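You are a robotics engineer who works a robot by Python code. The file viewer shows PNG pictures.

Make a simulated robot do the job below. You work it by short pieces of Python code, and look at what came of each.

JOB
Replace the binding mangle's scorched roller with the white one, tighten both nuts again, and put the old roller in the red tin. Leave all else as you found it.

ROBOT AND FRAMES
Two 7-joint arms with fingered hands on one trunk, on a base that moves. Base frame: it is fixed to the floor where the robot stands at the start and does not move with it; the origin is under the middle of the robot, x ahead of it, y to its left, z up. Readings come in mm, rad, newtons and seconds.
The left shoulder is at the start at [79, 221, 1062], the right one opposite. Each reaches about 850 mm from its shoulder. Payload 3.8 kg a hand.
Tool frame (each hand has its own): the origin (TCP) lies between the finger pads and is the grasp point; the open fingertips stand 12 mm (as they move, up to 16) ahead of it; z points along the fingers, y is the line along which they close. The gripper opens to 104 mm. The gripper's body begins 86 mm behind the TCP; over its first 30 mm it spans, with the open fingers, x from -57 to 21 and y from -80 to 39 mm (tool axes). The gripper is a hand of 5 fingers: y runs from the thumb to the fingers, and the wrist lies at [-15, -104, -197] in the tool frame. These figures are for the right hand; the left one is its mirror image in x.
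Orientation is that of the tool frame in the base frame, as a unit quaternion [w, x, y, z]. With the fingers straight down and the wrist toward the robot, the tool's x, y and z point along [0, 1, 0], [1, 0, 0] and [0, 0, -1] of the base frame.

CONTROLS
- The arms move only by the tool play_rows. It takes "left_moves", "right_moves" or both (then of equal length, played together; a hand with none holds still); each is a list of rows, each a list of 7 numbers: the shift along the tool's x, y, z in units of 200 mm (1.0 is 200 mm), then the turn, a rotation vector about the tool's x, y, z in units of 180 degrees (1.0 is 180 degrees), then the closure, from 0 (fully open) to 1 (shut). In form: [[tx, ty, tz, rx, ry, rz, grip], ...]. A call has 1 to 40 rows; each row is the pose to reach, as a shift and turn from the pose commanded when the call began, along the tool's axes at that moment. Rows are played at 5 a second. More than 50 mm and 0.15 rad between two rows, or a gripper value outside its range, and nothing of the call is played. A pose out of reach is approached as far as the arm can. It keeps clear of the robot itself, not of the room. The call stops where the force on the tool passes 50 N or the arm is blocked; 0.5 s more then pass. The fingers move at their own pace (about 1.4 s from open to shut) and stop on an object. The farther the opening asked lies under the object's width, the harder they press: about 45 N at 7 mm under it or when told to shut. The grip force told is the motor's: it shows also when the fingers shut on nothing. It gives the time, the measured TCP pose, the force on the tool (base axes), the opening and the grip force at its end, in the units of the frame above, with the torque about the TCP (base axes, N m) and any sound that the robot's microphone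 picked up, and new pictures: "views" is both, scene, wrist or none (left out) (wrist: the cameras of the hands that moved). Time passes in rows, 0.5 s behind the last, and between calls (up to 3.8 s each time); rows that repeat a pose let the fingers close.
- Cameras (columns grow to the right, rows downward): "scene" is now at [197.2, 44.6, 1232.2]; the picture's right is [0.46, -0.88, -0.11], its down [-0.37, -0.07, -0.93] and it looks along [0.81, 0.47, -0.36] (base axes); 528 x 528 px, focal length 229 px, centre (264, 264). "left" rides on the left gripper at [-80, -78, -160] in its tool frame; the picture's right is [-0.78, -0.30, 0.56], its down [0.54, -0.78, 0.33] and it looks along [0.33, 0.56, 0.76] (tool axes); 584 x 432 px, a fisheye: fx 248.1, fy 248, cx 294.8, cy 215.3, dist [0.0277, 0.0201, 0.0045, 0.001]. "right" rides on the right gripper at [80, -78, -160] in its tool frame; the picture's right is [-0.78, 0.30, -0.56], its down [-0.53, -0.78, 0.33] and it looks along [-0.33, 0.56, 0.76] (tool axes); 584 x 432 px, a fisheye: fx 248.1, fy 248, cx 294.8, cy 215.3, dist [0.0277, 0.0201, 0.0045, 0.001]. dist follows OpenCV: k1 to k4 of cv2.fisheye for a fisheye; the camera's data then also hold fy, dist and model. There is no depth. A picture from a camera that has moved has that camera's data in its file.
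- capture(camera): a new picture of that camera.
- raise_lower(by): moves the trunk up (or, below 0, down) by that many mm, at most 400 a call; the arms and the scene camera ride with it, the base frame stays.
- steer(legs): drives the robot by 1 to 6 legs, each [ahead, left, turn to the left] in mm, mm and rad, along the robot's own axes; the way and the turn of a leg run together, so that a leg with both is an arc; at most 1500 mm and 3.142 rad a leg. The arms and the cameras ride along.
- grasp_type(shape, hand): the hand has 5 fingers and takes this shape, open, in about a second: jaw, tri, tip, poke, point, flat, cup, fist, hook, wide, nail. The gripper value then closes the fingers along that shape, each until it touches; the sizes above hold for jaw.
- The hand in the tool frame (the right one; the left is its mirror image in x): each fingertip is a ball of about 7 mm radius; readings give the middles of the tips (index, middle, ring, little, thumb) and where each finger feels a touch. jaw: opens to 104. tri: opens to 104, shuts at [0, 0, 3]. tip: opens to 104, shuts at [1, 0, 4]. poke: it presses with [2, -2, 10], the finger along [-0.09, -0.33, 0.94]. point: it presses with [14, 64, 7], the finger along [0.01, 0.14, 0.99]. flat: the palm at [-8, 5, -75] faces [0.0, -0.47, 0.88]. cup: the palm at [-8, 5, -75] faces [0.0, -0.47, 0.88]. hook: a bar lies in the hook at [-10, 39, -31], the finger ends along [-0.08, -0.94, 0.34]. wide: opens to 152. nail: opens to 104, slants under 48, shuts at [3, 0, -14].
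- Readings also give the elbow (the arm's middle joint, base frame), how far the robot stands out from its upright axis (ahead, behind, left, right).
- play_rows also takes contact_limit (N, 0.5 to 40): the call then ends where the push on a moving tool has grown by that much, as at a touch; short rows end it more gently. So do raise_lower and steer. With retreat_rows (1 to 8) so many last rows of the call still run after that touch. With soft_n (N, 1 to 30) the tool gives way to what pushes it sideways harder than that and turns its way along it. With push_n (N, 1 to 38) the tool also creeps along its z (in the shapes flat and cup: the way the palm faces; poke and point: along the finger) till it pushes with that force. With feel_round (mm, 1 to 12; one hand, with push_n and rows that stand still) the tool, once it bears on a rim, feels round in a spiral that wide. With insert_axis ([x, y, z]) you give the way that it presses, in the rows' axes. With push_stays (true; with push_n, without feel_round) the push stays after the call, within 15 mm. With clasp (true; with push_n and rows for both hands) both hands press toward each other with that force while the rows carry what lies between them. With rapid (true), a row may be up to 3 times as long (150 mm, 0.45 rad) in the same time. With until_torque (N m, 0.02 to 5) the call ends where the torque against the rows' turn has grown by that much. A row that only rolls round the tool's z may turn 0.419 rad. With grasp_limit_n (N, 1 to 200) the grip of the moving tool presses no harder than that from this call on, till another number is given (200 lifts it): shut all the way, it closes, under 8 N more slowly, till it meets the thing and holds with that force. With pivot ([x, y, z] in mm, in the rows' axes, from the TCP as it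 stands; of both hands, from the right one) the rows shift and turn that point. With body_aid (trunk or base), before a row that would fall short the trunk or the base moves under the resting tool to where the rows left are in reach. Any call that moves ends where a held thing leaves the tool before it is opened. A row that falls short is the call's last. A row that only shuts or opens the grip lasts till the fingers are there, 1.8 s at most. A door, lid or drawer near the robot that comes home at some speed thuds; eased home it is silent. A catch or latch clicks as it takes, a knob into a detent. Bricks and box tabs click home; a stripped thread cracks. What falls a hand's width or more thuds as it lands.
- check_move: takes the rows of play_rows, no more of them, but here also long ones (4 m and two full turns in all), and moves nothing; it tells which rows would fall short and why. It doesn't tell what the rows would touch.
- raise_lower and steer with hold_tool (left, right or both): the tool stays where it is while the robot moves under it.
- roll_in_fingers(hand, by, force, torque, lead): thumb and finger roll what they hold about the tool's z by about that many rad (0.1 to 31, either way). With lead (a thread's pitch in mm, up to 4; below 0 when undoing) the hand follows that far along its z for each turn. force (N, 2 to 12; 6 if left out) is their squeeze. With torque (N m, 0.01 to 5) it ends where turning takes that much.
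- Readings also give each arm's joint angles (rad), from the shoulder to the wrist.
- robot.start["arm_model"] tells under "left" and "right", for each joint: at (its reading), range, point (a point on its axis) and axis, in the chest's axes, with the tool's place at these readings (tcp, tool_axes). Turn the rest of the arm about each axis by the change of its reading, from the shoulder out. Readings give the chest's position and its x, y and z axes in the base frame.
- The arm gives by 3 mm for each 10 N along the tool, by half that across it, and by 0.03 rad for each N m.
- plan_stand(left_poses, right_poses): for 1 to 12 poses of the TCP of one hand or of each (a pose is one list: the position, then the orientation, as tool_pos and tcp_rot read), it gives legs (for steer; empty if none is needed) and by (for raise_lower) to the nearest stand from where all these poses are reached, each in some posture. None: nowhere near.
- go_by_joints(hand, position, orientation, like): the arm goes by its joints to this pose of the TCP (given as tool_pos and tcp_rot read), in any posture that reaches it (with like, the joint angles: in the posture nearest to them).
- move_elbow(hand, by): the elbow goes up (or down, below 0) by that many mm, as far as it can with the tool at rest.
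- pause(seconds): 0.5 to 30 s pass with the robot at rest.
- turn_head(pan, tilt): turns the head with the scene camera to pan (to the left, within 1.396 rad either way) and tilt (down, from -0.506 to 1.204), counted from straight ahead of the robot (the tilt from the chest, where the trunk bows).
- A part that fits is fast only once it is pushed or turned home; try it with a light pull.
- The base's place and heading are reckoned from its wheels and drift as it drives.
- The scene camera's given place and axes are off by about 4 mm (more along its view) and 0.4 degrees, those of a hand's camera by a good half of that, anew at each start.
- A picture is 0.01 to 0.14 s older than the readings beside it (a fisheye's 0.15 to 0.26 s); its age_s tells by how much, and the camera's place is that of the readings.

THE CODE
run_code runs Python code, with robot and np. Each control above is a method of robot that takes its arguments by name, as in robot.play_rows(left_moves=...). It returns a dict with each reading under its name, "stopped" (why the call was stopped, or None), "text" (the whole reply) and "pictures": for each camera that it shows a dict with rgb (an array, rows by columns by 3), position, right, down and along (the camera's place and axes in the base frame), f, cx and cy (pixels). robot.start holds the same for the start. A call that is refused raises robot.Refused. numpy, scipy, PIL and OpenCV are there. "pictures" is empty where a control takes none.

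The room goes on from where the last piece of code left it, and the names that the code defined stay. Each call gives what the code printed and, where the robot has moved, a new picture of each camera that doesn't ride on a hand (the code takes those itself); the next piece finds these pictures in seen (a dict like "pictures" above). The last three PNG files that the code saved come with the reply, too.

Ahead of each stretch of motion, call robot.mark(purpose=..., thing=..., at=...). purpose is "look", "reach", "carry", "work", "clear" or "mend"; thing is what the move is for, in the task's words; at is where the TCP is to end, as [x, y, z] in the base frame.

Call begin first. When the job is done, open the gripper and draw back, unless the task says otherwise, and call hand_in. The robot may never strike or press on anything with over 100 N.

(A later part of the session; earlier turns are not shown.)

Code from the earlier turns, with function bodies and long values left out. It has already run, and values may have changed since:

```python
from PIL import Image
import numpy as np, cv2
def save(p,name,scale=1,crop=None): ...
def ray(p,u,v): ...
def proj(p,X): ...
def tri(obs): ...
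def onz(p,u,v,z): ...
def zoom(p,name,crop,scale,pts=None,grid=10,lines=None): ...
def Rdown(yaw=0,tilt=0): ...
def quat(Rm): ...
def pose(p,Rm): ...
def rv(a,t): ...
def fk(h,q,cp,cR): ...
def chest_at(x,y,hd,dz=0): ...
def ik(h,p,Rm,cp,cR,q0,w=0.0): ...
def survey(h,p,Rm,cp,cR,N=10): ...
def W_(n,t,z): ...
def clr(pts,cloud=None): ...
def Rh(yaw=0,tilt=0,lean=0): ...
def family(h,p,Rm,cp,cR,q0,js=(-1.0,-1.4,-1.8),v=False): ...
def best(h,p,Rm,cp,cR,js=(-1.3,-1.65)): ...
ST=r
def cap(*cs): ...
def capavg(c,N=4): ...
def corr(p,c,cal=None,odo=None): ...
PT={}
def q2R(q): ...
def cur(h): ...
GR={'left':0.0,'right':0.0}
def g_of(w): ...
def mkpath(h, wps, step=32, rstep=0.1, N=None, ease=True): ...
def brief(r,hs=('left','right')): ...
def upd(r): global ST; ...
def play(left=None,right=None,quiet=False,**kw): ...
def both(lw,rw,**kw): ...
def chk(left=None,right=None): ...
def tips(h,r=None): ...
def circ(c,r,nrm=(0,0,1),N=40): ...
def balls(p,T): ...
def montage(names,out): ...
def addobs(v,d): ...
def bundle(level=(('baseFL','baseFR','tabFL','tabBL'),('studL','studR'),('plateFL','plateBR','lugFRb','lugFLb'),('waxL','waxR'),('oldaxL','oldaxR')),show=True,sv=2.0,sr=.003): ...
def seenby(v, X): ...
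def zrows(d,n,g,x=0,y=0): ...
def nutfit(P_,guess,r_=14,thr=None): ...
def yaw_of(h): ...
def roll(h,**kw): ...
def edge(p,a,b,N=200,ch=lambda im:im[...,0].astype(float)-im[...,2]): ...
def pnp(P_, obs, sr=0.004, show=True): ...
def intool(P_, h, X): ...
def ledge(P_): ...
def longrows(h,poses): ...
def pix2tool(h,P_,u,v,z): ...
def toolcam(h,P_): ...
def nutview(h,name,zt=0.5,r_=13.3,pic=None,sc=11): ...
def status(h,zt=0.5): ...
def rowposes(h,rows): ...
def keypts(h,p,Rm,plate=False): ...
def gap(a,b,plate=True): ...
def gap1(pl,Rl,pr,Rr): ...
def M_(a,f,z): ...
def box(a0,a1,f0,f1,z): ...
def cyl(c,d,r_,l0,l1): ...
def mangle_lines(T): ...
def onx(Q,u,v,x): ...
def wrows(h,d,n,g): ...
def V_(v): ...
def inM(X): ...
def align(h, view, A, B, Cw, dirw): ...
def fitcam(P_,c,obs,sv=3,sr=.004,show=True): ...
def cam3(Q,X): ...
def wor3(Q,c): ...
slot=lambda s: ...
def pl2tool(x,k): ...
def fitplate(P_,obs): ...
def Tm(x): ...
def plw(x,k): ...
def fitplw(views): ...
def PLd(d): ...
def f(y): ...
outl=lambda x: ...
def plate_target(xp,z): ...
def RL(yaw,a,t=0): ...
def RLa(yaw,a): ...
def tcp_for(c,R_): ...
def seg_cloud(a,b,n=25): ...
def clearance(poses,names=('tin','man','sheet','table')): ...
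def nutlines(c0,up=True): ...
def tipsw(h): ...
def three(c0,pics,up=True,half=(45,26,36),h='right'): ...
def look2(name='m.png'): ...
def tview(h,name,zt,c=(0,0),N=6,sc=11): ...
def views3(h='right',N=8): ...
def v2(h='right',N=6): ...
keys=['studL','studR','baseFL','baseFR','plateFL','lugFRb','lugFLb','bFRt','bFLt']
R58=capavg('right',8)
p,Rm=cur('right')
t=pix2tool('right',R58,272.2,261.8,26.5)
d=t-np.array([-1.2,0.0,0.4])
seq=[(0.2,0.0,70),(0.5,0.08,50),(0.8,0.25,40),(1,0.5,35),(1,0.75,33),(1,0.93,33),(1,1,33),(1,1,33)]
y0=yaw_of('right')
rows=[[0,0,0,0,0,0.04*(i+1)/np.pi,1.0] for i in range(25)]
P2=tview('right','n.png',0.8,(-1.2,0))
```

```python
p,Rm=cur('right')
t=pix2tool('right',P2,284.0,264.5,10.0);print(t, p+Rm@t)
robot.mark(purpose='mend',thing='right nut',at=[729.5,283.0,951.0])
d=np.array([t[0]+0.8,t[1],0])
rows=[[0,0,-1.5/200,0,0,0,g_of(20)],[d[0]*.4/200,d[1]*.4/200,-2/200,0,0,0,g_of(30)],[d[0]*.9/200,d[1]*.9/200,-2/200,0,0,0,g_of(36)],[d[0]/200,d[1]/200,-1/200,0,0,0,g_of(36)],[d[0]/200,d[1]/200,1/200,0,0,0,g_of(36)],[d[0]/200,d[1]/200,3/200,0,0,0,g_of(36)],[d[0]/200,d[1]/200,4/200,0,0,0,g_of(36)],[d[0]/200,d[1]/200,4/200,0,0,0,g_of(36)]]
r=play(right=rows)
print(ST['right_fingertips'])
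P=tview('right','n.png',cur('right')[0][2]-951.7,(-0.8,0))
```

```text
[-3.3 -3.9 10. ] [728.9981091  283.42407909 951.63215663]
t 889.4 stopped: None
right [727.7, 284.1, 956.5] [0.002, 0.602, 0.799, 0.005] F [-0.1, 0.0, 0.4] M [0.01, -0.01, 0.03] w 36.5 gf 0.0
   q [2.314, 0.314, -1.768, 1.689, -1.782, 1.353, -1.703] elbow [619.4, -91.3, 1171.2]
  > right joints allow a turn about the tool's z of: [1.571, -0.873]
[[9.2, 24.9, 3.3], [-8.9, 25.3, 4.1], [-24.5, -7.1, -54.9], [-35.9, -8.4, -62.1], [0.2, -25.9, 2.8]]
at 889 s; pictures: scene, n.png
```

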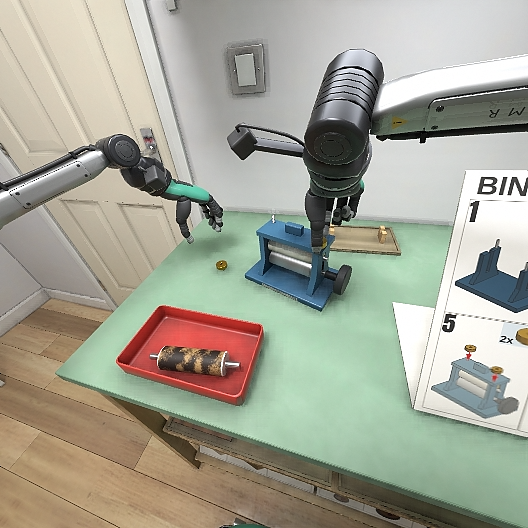

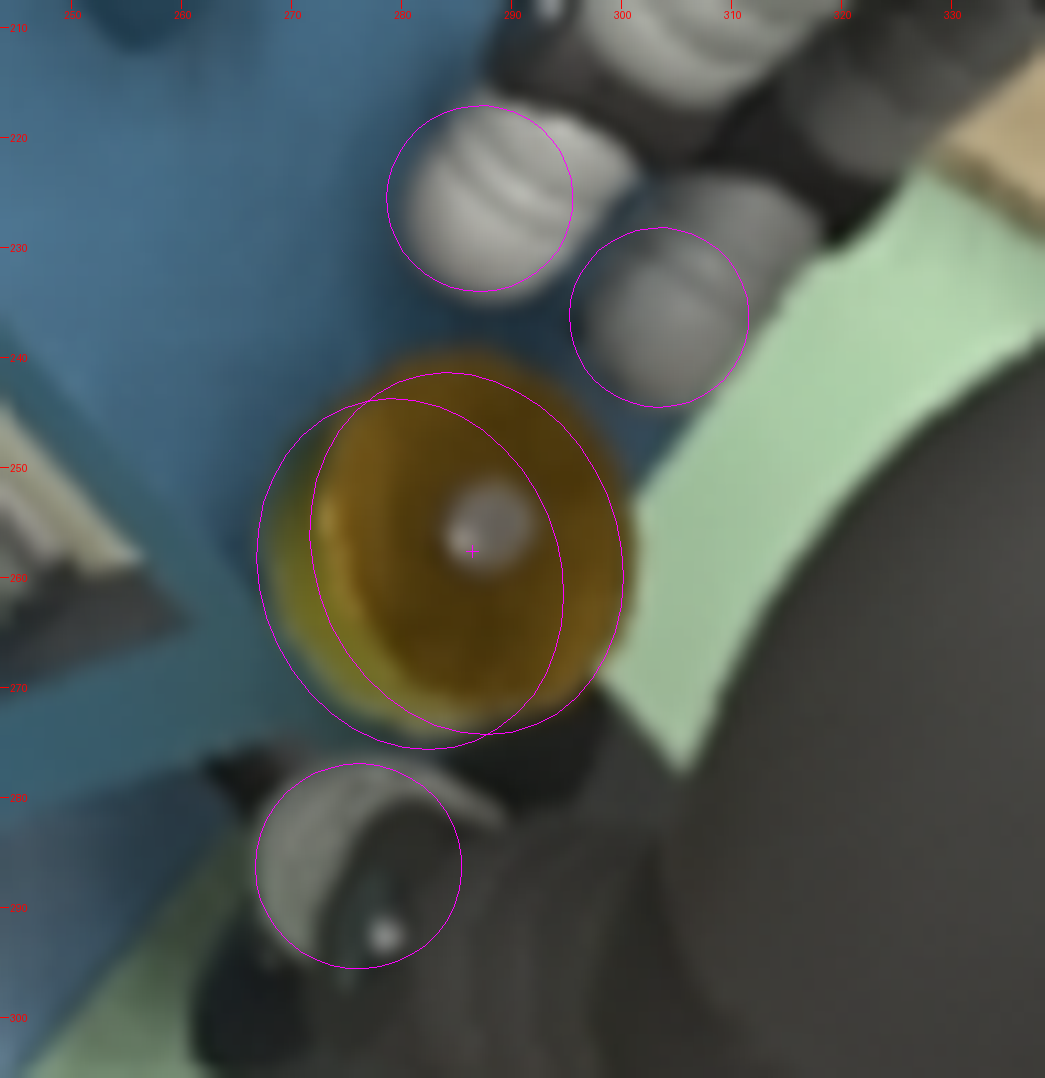

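```python
g=g_of(36)
rows=[[0,1.5*min(1,z/2)/200,z/200,0,0,0,g] for z in np.arange(1,9.1,0.8)]
r=play(right=rows,contact_limit=3.5)
print(ST['right_fingertips'],r.get('right_touch'))
P=tview('right','n.png',-0.3,(-0.8,0))
```

```text
t 892.4 stopped: stopped in row 11 (right hand): the force on the tool changed by as much as was asked; the commanded pose now lies on the row's line, as far along as the tool got
right [729.4, 284.2, 949.7] [0.003, 0.601, 0.799, 0.008] F [-0.7, 0.7, 2.1] M [0.01, -0.06, 0.0] w 35.7 gf 0.0
   q [2.304, 0.312, -1.777, 1.695, -1.799, 1.342, -1.691] elbow [617.7, -89.5, 1166.8]
  > right_touch: [-, [-11.9, 23.2, 12.0], -, -, -]
  > right joints allow a turn about the tool's z of: [1.571, -0.873]
  > stopped in row 11 (right hand): the force on the tool changed by as much as was asked; the commanded pose now lies on the row's line, as far along as the tool got
[[9.2, 24.9, 3.3], [-8.3, 23.4, 4.6], [-24.5, -7.1, -54.9], [-35.9, -8.4, -62.1], [0.2, -25.9, 2.8]] [None, [-11.9, 23.2, 12.0], None, None, None]
at 892 s; pictures: scene, n.png
```

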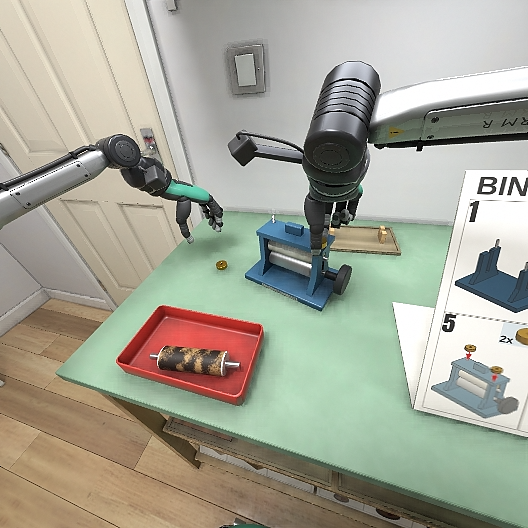

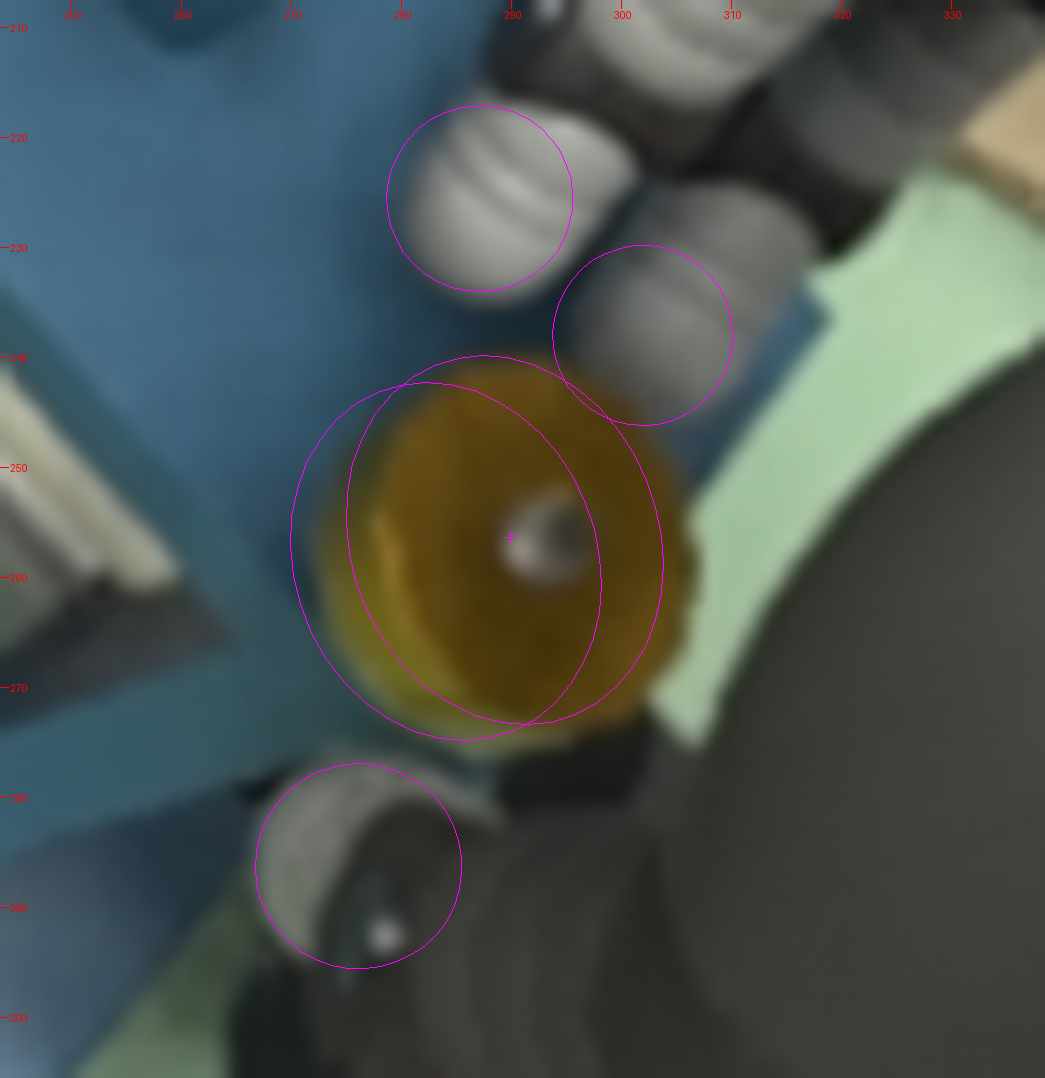

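```python
t=pix2tool('right',P,292.5,256.7,-0.7);print(t)
d=np.array([t[0]+1.0,t[1]-0.1,0])/200
robot.mark(purpose='work',thing='right nut',at=[729.5,283.0,950.0])
r=play(right=[[*map(float,d),0,0,0,g_of(32)]]+[[*map(float,d),0,0,0,1.0]]*4)
print(ST['right_fingertips'])
P=tview('right','n.png',-0.7,(-1.0,0))
```

```text
[-2.8  0.7 -0.7]
t 893.9 stopped: None
right [728.8, 282.5, 948.8] [0.002, 0.601, 0.799, 0.007] F [-2.5, -1.6, -0.1] M [-0.01, 0.04, -0.01] w 22.3 gf 30.3
   q [2.304, 0.321, -1.777, 1.702, -1.798, 1.342, -1.693] elbow [617.0, -90.5, 1166.9]
  > left_mean force: [-0.13, -0.04, 0.15]
  > right_mean force: [-3.04, -1.22, 0.47]
  > right_touch: [[6.1, 14.4, 3.0], [-6.2, 13.6, 1.7], -, -, [1.5, -12.1, 2.2]]
  > right joints allow a turn about the tool's z of: [1.571, -0.873]
[[9.8, 17.0, 3.0], [-9.2, 15.4, 2.4], [-24.7, -5.4, -64.2], [-35.5, -7.3, -70.5], [1.0, -16.1, 1.4]]
at 894 s; pictures: scene, n.png
```

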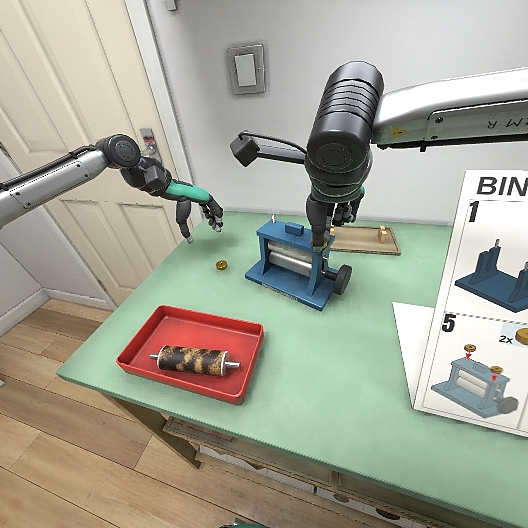

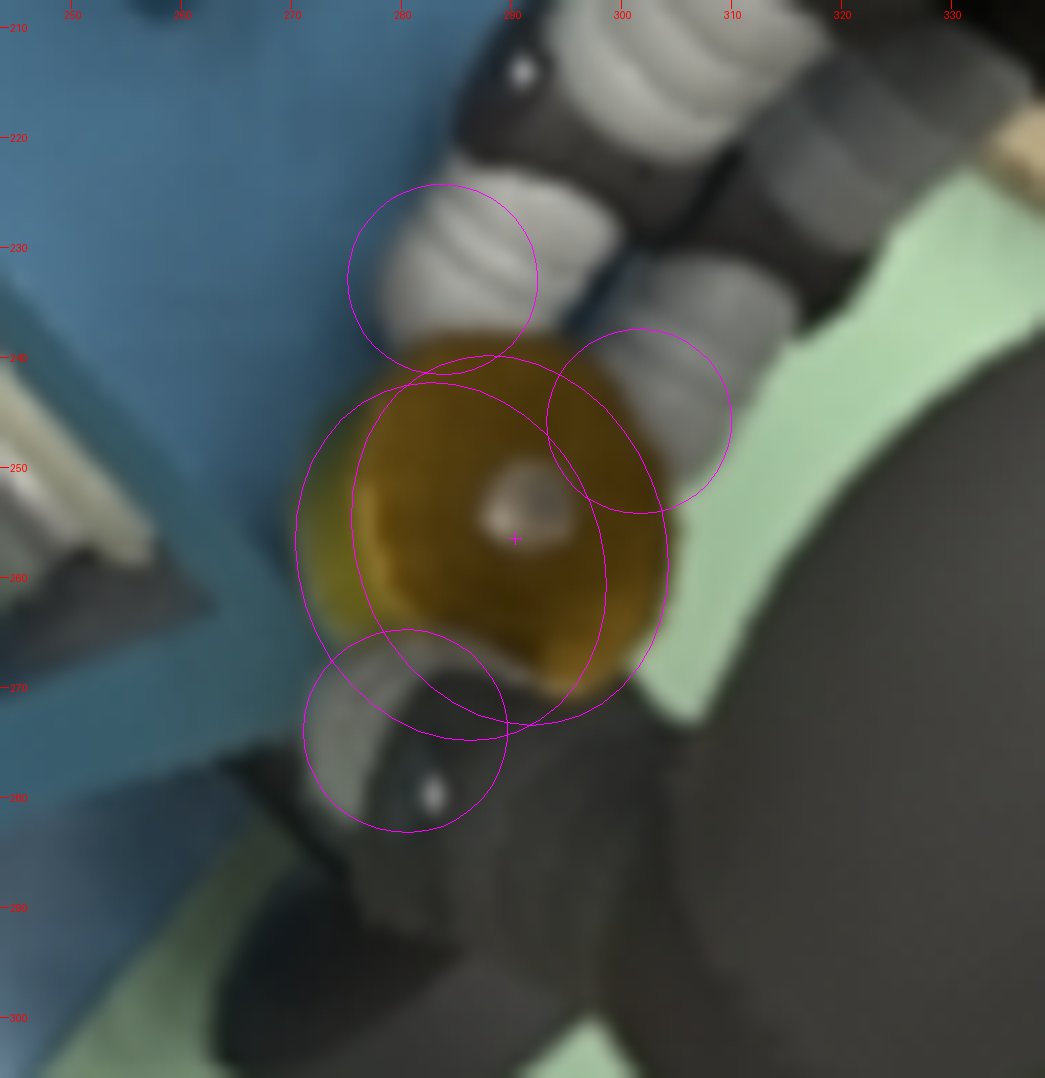

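```python
y0=yaw_of('right')
rows=[[0,-0.3/200,0.4/200,0,0,0.04*(i+1)/np.pi,1.0] for i in range(18)]
r=play(right=rows,until_torque=0.35,pivot=[-0.3,1.3,0])
print('turned',y0-yaw_of('right'),ST['right_fingertips'])
P2=tview('right','n.png',-0.7,(-1.0,0))
```

```text
t 900.2 stopped: None
right [728.3, 281.3, 949.5] [-0.001, 0.841, 0.542, 0.006] F [-5.4, -4.3, 0.7] M [-0.03, -0.03, 0.27] w 20.6 gf 29.6
   q [2.307, 0.059, -1.808, 1.422, -1.672, 1.724, -1.148] elbow [600.4, -15.3, 1167.4]
  > right_touch: [[6.9, 12.7, 2.5], [-7.9, 10.9, 1.4], -, -, [-0.2, -11.3, 2.6]]
  > right joints allow a turn about the tool's z of: [0.873, -1.745]
turned 0.7068243133559183 [[7.5, 16.3, 2.8], [-10.7, 14.7, 1.4], [-24.9, -4.3, -65.9], [-37.0, -4.8, -70.5], [-1.7, -16.5, 2.7]]
at 900 s; pictures: scene, n.png
```

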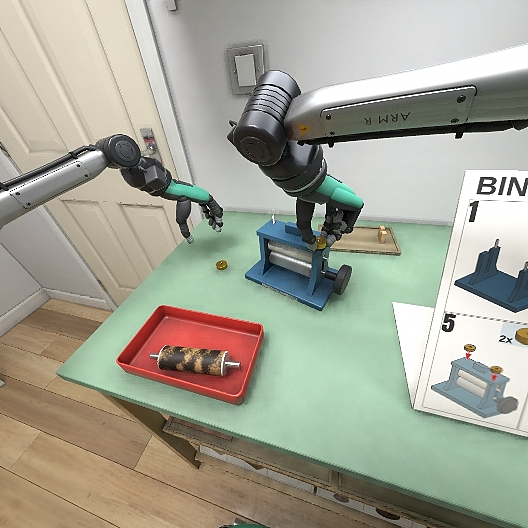

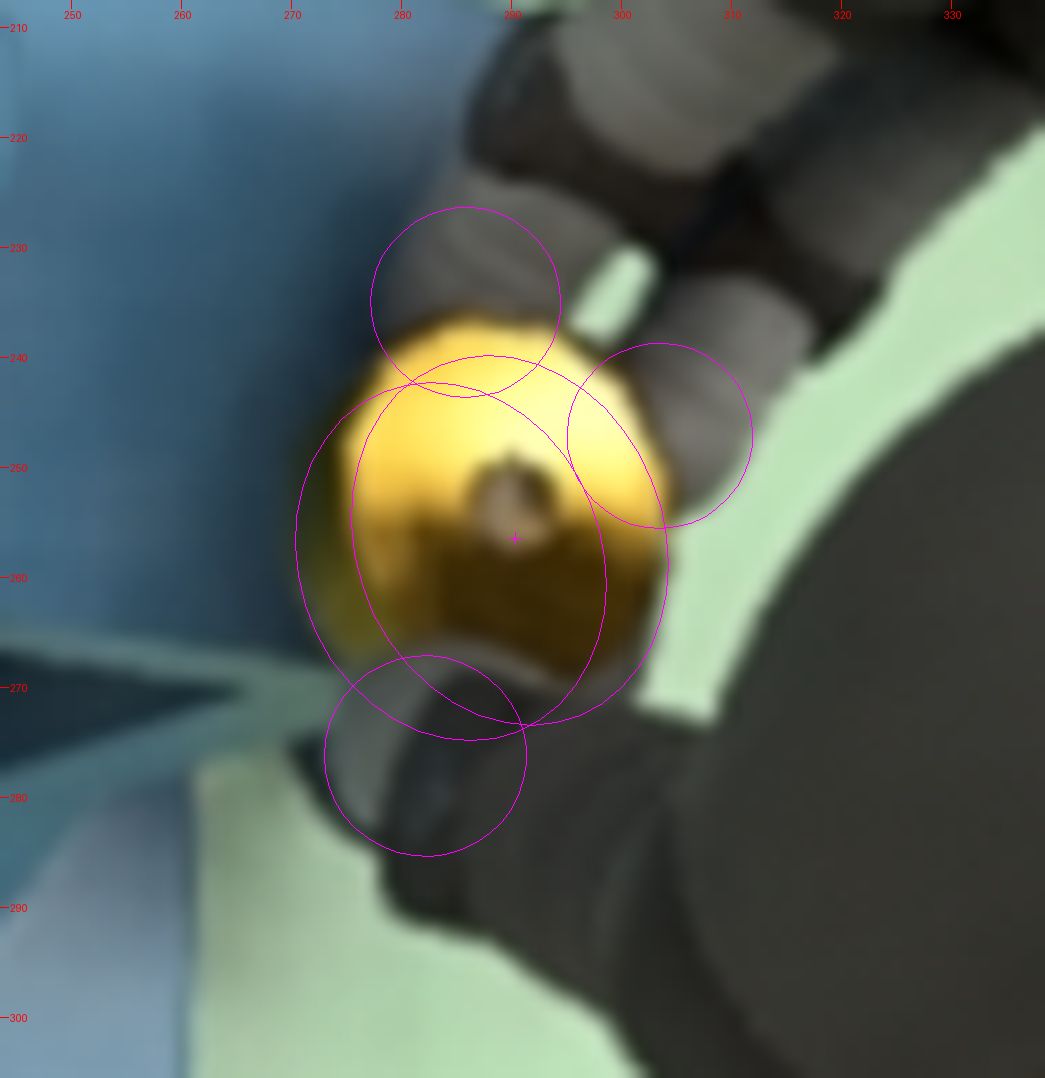

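```python
p,Rm=cur('right');y0=yaw_of('right')
d=Rm.T@np.array([-0.8,-0.6,0])/200
rows=[[*map(float,d),0,0,0.04*(i+1)/np.pi,1.0] for i in range(6)]
r=play(right=rows,until_torque=0.15,pivot=[0,1.5,0])
print('turned',y0-yaw_of('right'),ST['right_fingertips'])
P3=tview('right','n.png',-0.7,(-1.0,0))
```

```text
t 901.8 stopped: None
right [726.6, 280.9, 948.6] [-0.002, 0.901, 0.434, 0.006] F [-6.1, -4.9, -1.0] M [0.01, -0.03, 0.37] w 20.6 gf 30.0
   q [2.288, -0.024, -1.813, 1.283, -1.606, 1.843, -0.988] elbow [590.6, 6.5, 1162.9]
  > right_touch: [[5.1, 15.2, 3.9], [-5.4, 10.8, 2.1], -, -, [1.1, -12.4, 1.2]]
  > right joints allow a turn about the tool's z of: [0.698, -1.92]
turned 0.24715977221261498 [[7.7, 17.5, 2.8], [-10.1, 14.3, 2.4], [-24.9, -4.3, -65.9], [-37.0, -4.8, -70.5], [-1.7, -16.5, 2.7]]
at 902 s; pictures: scene, n.png
```

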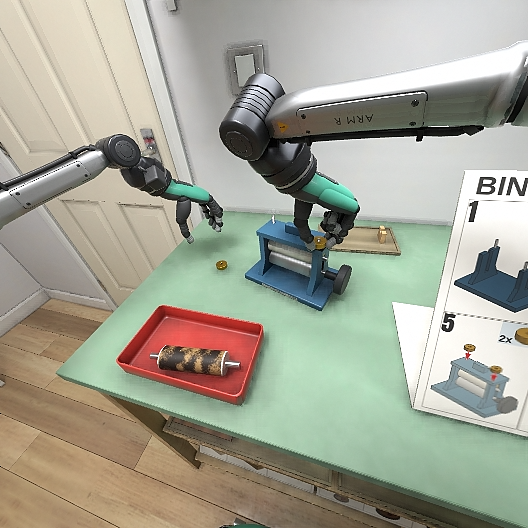

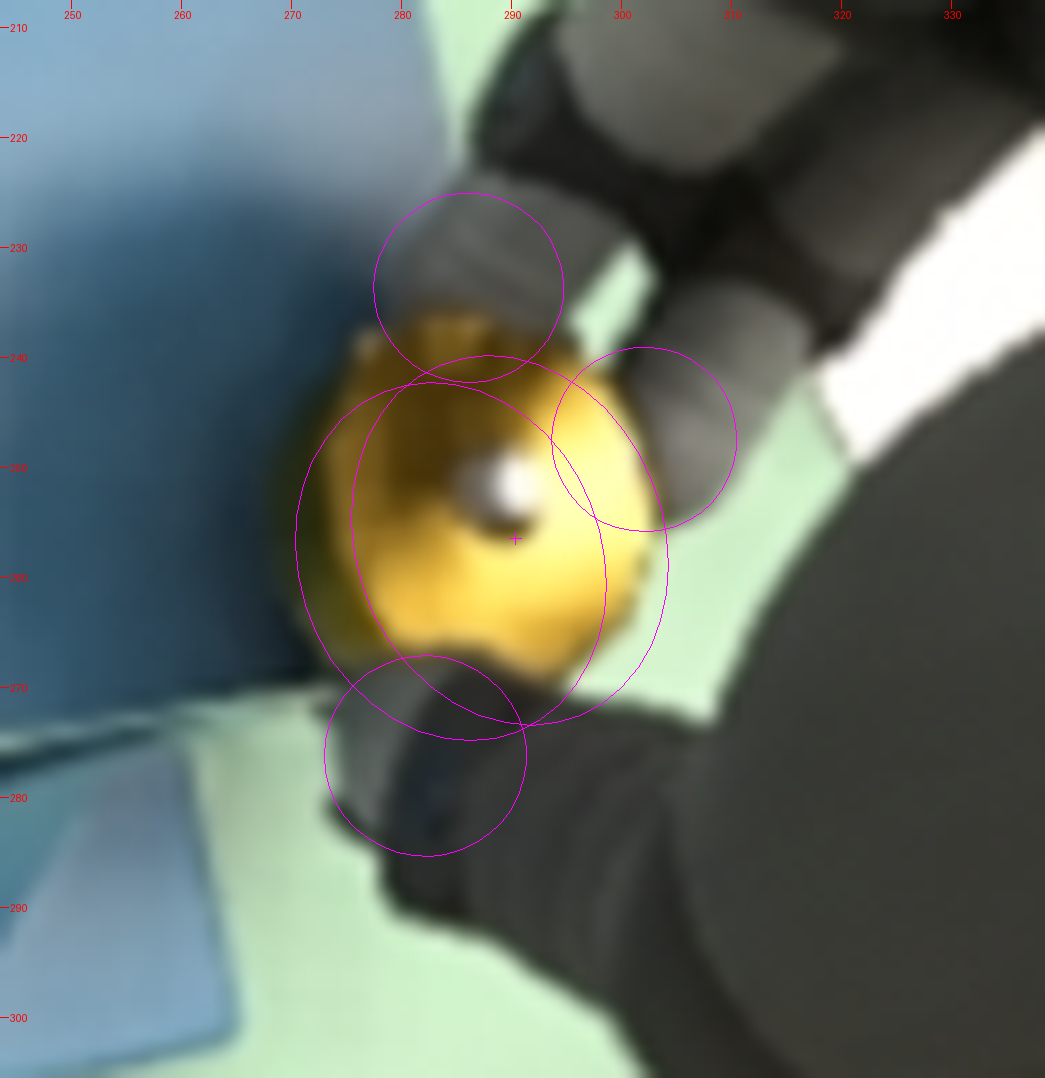

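```python
S59=capavg('scene',8);CS=corr(S59,'scene')
zoom(CS,'s.png',(240,205,360,325),9,pts=[PT[k] for k in keys])
def vert(P_,c,name):
    Q=toolcam('right',P_);nt=pix2tool('right',P_,*c,-0.9)
    # rectified top view of the nut
    xs=np.linspace(-18,18,360);X,Y=np.meshgrid(xs,xs)
    uv=np.array([proj(Q,[nt[0]+x,nt[1]+y,-0.9]) for y in xs[::12] for x in xs[::12]]).reshape(30,30,2)
    from scipy.interpolate import RegularGridInterpolator as RG
    f=RG((xs[::12],xs[::12]),uv,bounds_error=False,fill_value=None);m=f(np.dstack([Y,X])).astype(np.float32)
    import cv2
    im=cv2.remap(P_['rgb'],m[...,0],m[...,1],cv2.INTER_LANCZOS4)
    return (255*(im/255.)**0.6).astype(np.uint8)
Image.fromarray(np.hstack([vert(P,(290.7,254.1),0),vert(P2,(289.8,253.4),0),vert(P3,(288.5,252.6),0)])).resize((1620,540),Image.LANCZOS).save('v.png')
```

```text
at 902 s; pictures: s.png, v.png
```

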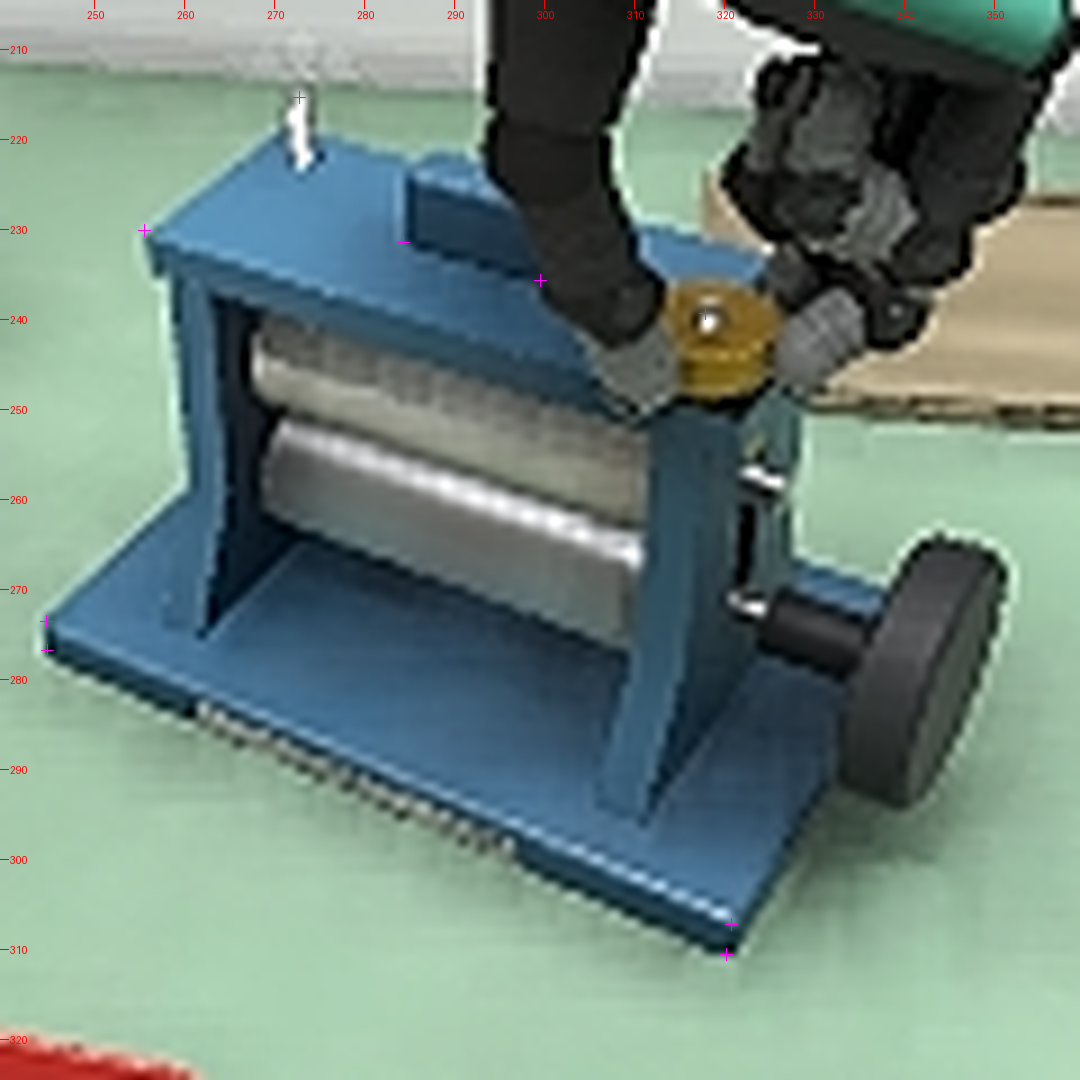

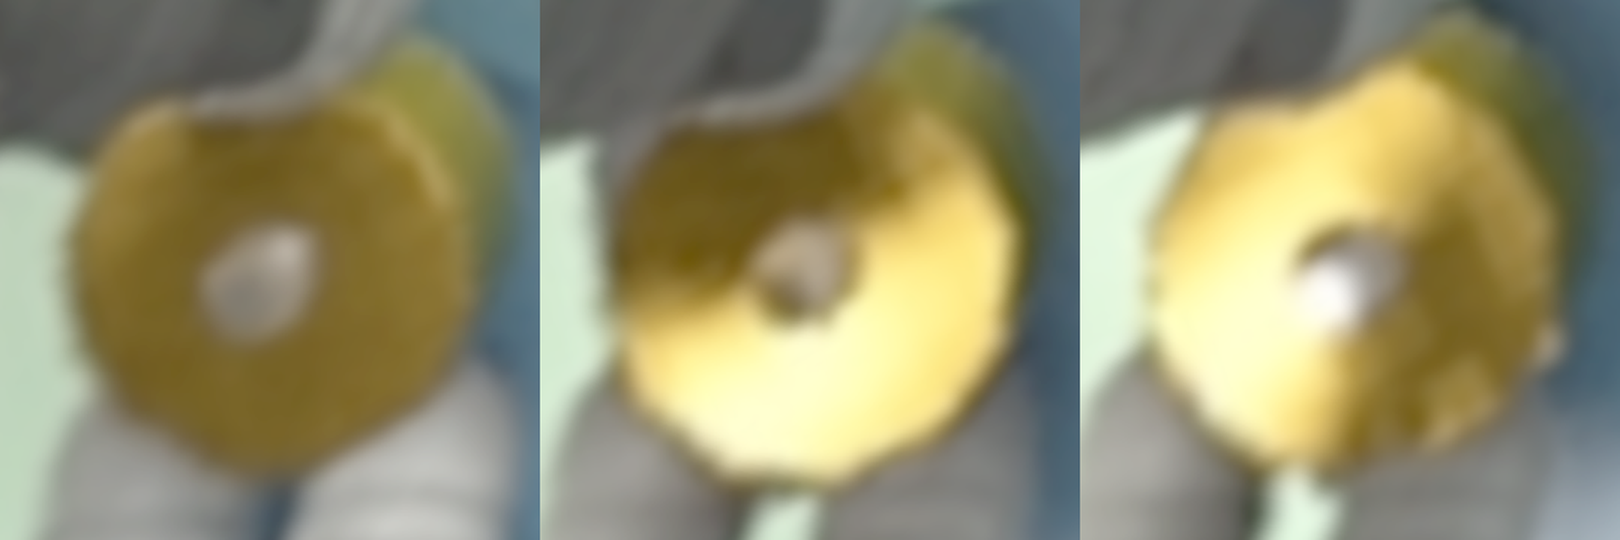

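```python
p,Rm=cur('right');y0=yaw_of('right')
rows=[[0,0,0,0,0,0.04*(i+1)/np.pi,1.0] for i in range(5)]
r=play(right=rows+[rows[-1]],until_torque=0.12,pivot=[0.8,2.0,0])
print('turned',y0-yaw_of('right'),ST['right_fingertips'],r.get('heard'))
P4=tview('right','n.png',-0.7,(-1.0,0))
```

```text
t 903.3 stopped: None
right [723.4, 280.8, 947.6] [0.001, 0.94, 0.34, 0.004] F [-13.8, -11.0, -0.7] M [-0.02, -0.05, -0.14] w 20.0 gf 30.0
   q [2.222, -0.094, -1.765, 1.14, -1.616, 1.979, -0.871] elbow [590.6, 27.7, 1145.5]
  > right_touch: [[8.5, 14.6, 3.9], [-6.2, 7.2, -0.8], -, -, [-2.2, -9.7, 0.8]]
  > right joints allow a turn about the tool's z of: [0.524, -2.094]
turned 0.20366285622635716 [[8.7, 18.8, 3.2], [-9.9, 9.0, 0.0], [-24.9, -4.3, -65.9], [-37.0, -4.8, -70.5], [-5.0, -12.8, 0.0]] None
at 903 s; pictures: scene, n.png
```

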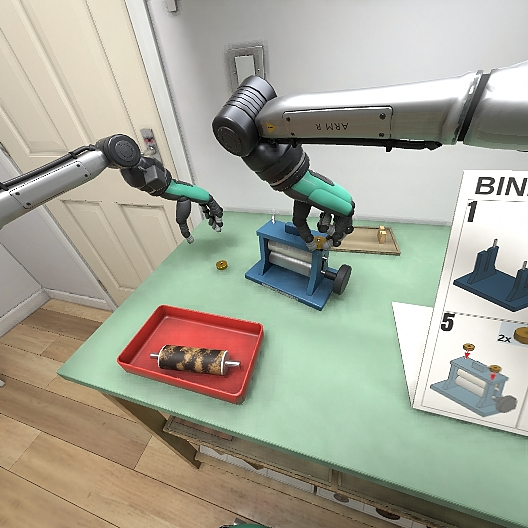

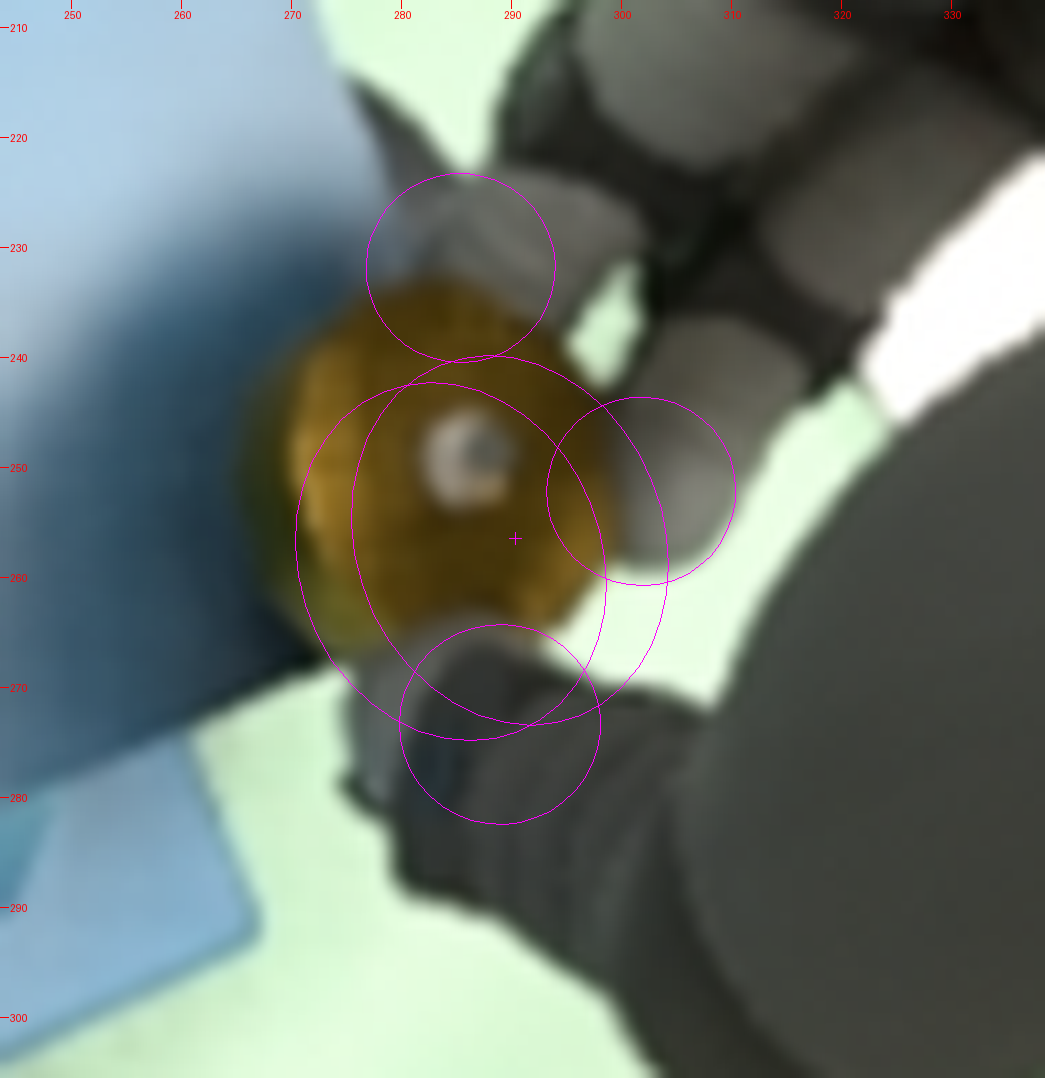

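```python
robot.mark(purpose='clear',thing='right nut',at=[630.0,235.0,930.0])
r=play(right=[[0,0,0,0,0,0,g_of(46)]],quiet=True);brief(r,['right'])
P5=tview('right','n.png',-0.7,(-1.0,0))
p,Rm=cur('right')
wps=[(p+[0,0,16],Rh(-0.85),g_of(52)),(np.array([712,276,985.]),Rh(-0.5),g_of(60)),(np.array([665,255,975.]),Rh(0.15),g_of(60)),(np.array([630,235,930.]),Rh(0.6),g_of(60))]
rowsR=mkpath('right',wps,step=12,rstep=0.125);print(len(rowsR));clearance(rowposes('right',rowsR));chk(right=rowsR)
```

```text
t 906.0 stopped: None
right [723.4, 279.5, 946.6] [0.004, 0.941, 0.338, 0.003] F [0.1, 0.0, -0.8] M [0.0, -0.02, -0.02] w 46.7 gf 0.0
   q [2.224, -0.091, -1.765, 1.15, -1.614, 1.986, -0.859] elbow [592.7, 26.4, 1142.4]
  > left_mean force: [-0.05, -0.05, 0.03]
  > right_mean force: [-3.82, -1.98, 1.22]
  > right joints allow a turn about the tool's z of: [0.524, -2.094]
20
tin [139, 143, 146, 149, 151, 152, 150, 145, 141, 136, 133, 130, 128, 125, 122, 119, 116, 113, 109, 105]
man [11, 14, 19, 24, 26, 29, 28, 27, 26, 28, 32, 36, 38, 40, 42, 43, 43, 43, 43, 44]
sheet [88, 87, 87, 85, 82, 79, 78, 76, 75, 75, 75, 77, 78, 80, 81, 82, 82, 82, 82, 80]
table [146, 152, 158, 165, 173, 179, 180, 179, 178, 176, 174, 171, 167, 162, 156, 149, 142, 135, 130, 125]
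every row is in reach
right fingertips at the last pose, as now bent (base frame): [[656.0, 264.0, 928.0], [666.0, 249.0, 927.0], [645.0, 214.0, 987.0], [650.0, 204.0, 994.0], [611.0, 222.0, 928.0]]
at 906 s; pictures: scene, n.png
```

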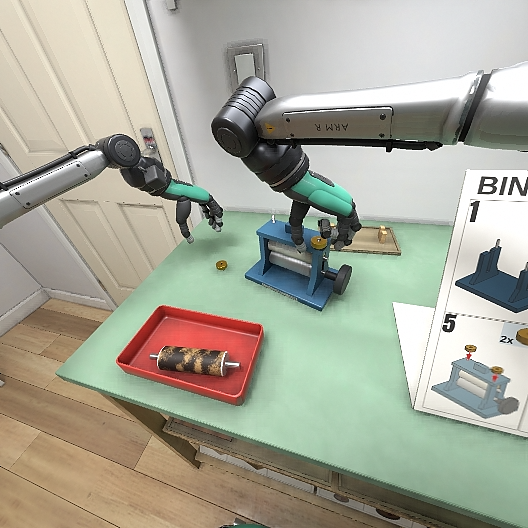

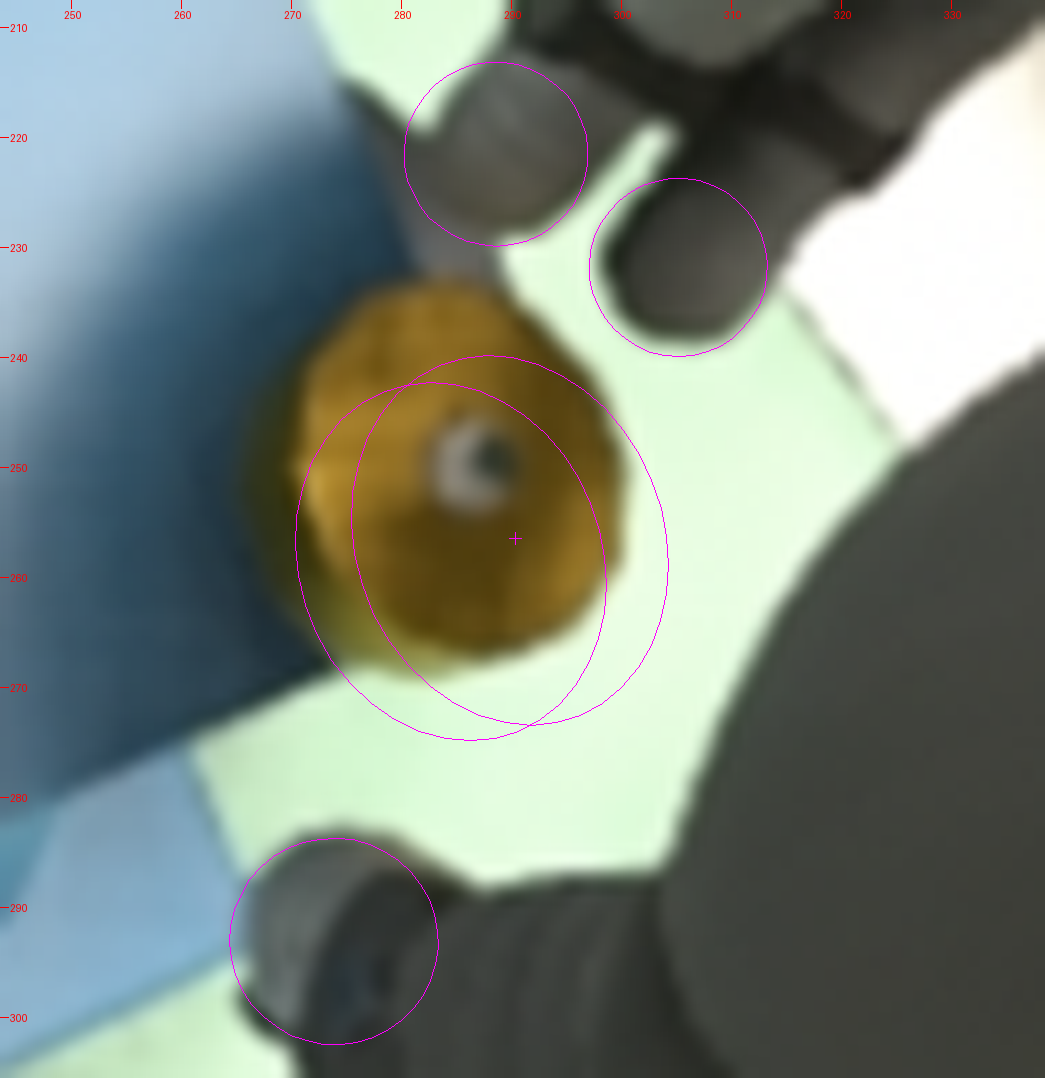

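```python
robot.mark(purpose='reach',thing='left nut',at=[700.0,512.0,833.0])
r=upd(robot.grasp_type(shape='tri',hand='left'));GR['left']=0.0;brief(r,['left']);print(ST['left_fingertips'])
L60=capavg('left',6);CL=corr(L60,'left')
u,v=proj(CL,[700,512,834]).round().astype(int);zoom(CL,'l.png',(u-30,v-28,u+30,v+28),17,lines=nutlines([700.2,511.8,821.3],up=False))
cp=np.array(ST['chest position']);cR=np.array(ST['chest axes']).T;ql=np.array(ST['left_joint angles'])
for yaw in (0.9,0.6,0.3,0,-0.3,-0.6,-0.9):
    print(yaw,family('left',np.array([774,400.5,951.]),Rh(yaw),cp,cR,ql,js=(-1.0,-1.3,-1.6,-1.9)))
```

```text
t 906.9 stopped: None
left [713.5, 562.0, 899.6] [0.0, 0.806, 0.592, 0.0] F [0.3, 0.4, 0.4] M [0.01, 0.02, -0.01] w 97.6 gf 0.0
   q [1.822, 1.115, -1.391, 1.487, 1.705, -1.105, -0.258] elbow [294.9, 601.5, 1045.2]
[[-8.6, 57.7, 2.9], [9.2, 58.1, 4.0], [24.5, -7.8, -51.7], [37.4, -9.1, -57.7], [0.4, -59.2, 2.3]]
0.9 [-1.0 m0.05(j6) c213 ez1005] [-1.3 m0.19(j6) c213 ez1057] [-1.6 m0.34(j6) c213 ez1107] [-1.9 m0.50(j6) c213 ez1157]
0.6 [-1.0 m0.23(j6) c241 ez1006] [-1.3 m0.37(j6) c241 ez1056] [-1.6 m0.52(j6) c241 ez1105] [-1.9 m0.64(j1) c241 ez1153]
0.3 [-1.0 m0.41(j6) c266 ez1008] [-1.3 m0.55(j6) c266 ez1056] [-1.6 m0.70(j6) c266 ez1102] [-1.9 m0.64(j1) c266 ez1147]
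0 [-1.0 m0.56(j6) c288 ez1011] [-1.3 m0.71(j6) c288 ez1056] [-1.6 m0.85(j6) c288 ez1098] [-1.9 m0.65(j1) c288 ez1141]
-0.3 [-1.0 m0.64(j6) c307 ez1014] [-1.3 m0.79(j6) c307 ez1056] [-1.6 m0.89(j1) c307 ez1096] [-1.9 m0.67(j3) c307 ez1136]
-0.6 [-1.0 m0.64(j6) c323 ez1018] [-1.3 m0.78(j6) c323 ez1057] [-1.6 m0.90(j1) c323 ez1095] [-1.9 m0.67(j3) c323 ez1132]
-0.9 [-1.0 m0.55(j6) c334 ez1024] [-1.3 m0.68(j6) c334 ez1059] [-1.6 m0.77(j5) c334 ez1094] [-1.9 m0.54(j5) c334 ez1130]
at 908 s; pictures: scene, l.png
```

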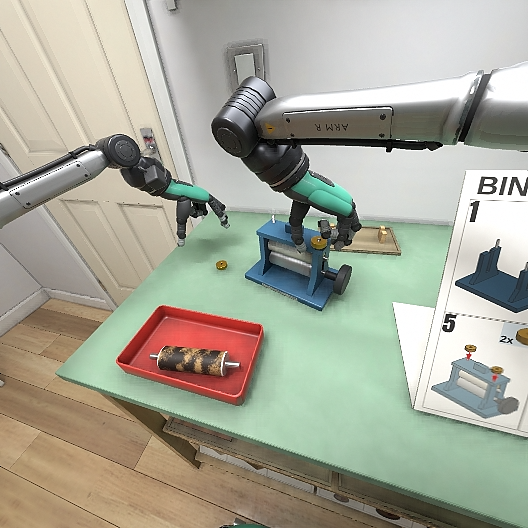

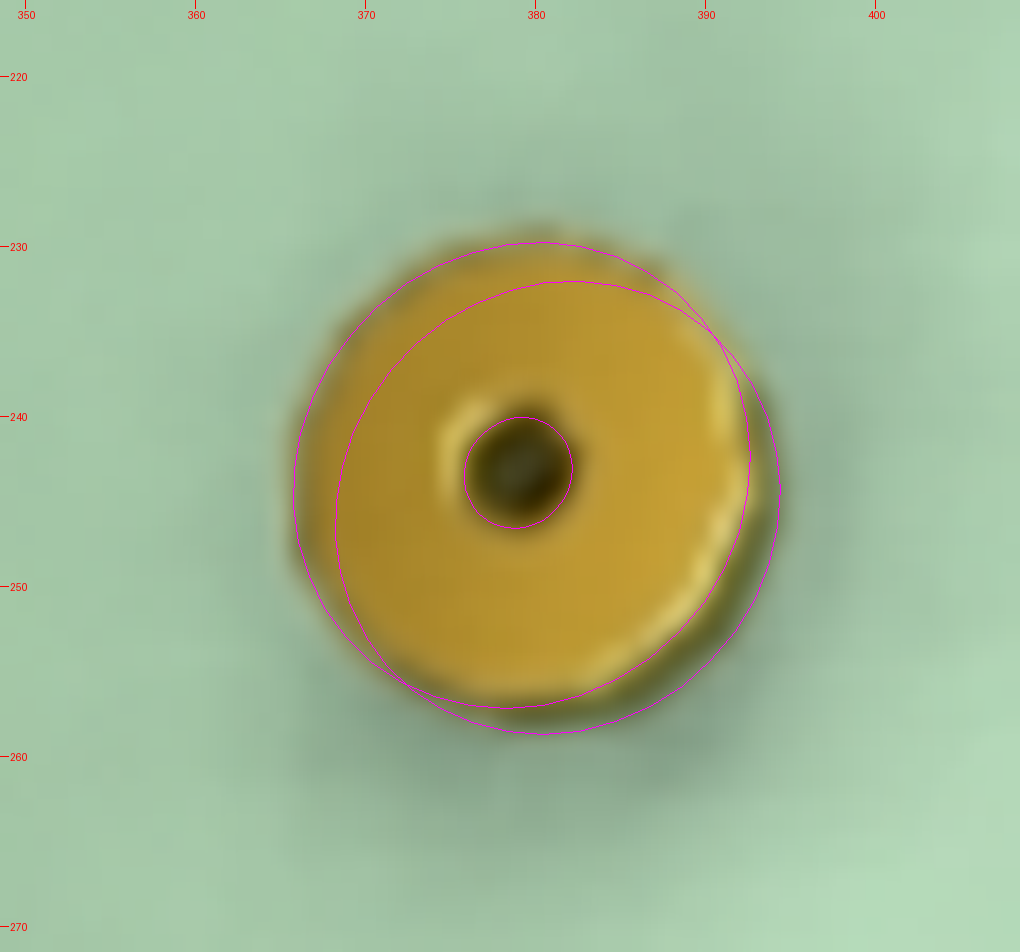

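```python
NL=np.array([700.4,511.8,834.3]);RLF=Rh(-0.15)
tl=NL-RLF@np.array([1.0,0,0]);tl[2]=837.0
robot.mark(purpose='reach',thing='left nut',at=[float(tl[0]),float(tl[1]),833.0])
N=20
rowsR=mkpath('right',wps,step=12,rstep=0.125,N=N)
rowsL=mkpath('left',[(np.array([708,538,888.]),Rh(-0.23),g_of(70)),(tl+[0,2,22],RLF,g_of(46)),(tl,RLF,g_of(42))],step=12,N=N)
print(gap(rowsL,rowsR,plate=False))
r=play(left=rowsL+[rowsL[-1]]*2,right=rowsR+[rowsR[-1]]*2)
print(ST['left_fingertips'])
P=tview('left','n.png',cur('left')[0][2]-834.3,(1.0,0))
```

```text
[106, 108, 110, 108, 102, 95, 90, 86, 85, 89, 97, 107, 117, 127, 136, 142, 140, 138, 137, 136]
t 912.5 stopped: None
left [702.2, 511.2, 836.4] [0.0, 0.758, 0.652, 0.001] F [1.4, -0.2, 1.1] M [0.0, 0.01, 0.02] w 42.2 gf 0.1
   q [1.738, 1.175, -1.473, 1.758, 1.435, -0.941, 0.162] elbow [280.1, 605.7, 1030.8]
right [635.5, 239.3, 930.8] [-0.002, 0.467, 0.884, 0.008] F [-0.1, 0.4, 0.4] M [-0.01, 0.0, 0.01] w 58.3 gf 0.0
   q [2.302, 0.552, -1.717, 2.142, -1.834, 1.264, -1.758] elbow [619.8, -156.6, 1155.7]
  > left_mean force: [-0.23, 0.04, -0.32]
  > right_mean force: [-0.48, -0.09, -0.27]
  > left joints allow a turn about the tool's z of: [1.92, -3.316]
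  > right joints allow a turn about the tool's z of: [5.411, -0.873]
[[-8.2, 28.7, 4.3], [9.6, 28.4, 3.7], [24.8, -6.3, -54.6], [35.5, -7.8, -62.6], [0.4, -29.6, 2.9]]
at 913 s; pictures: scene, n.png
```

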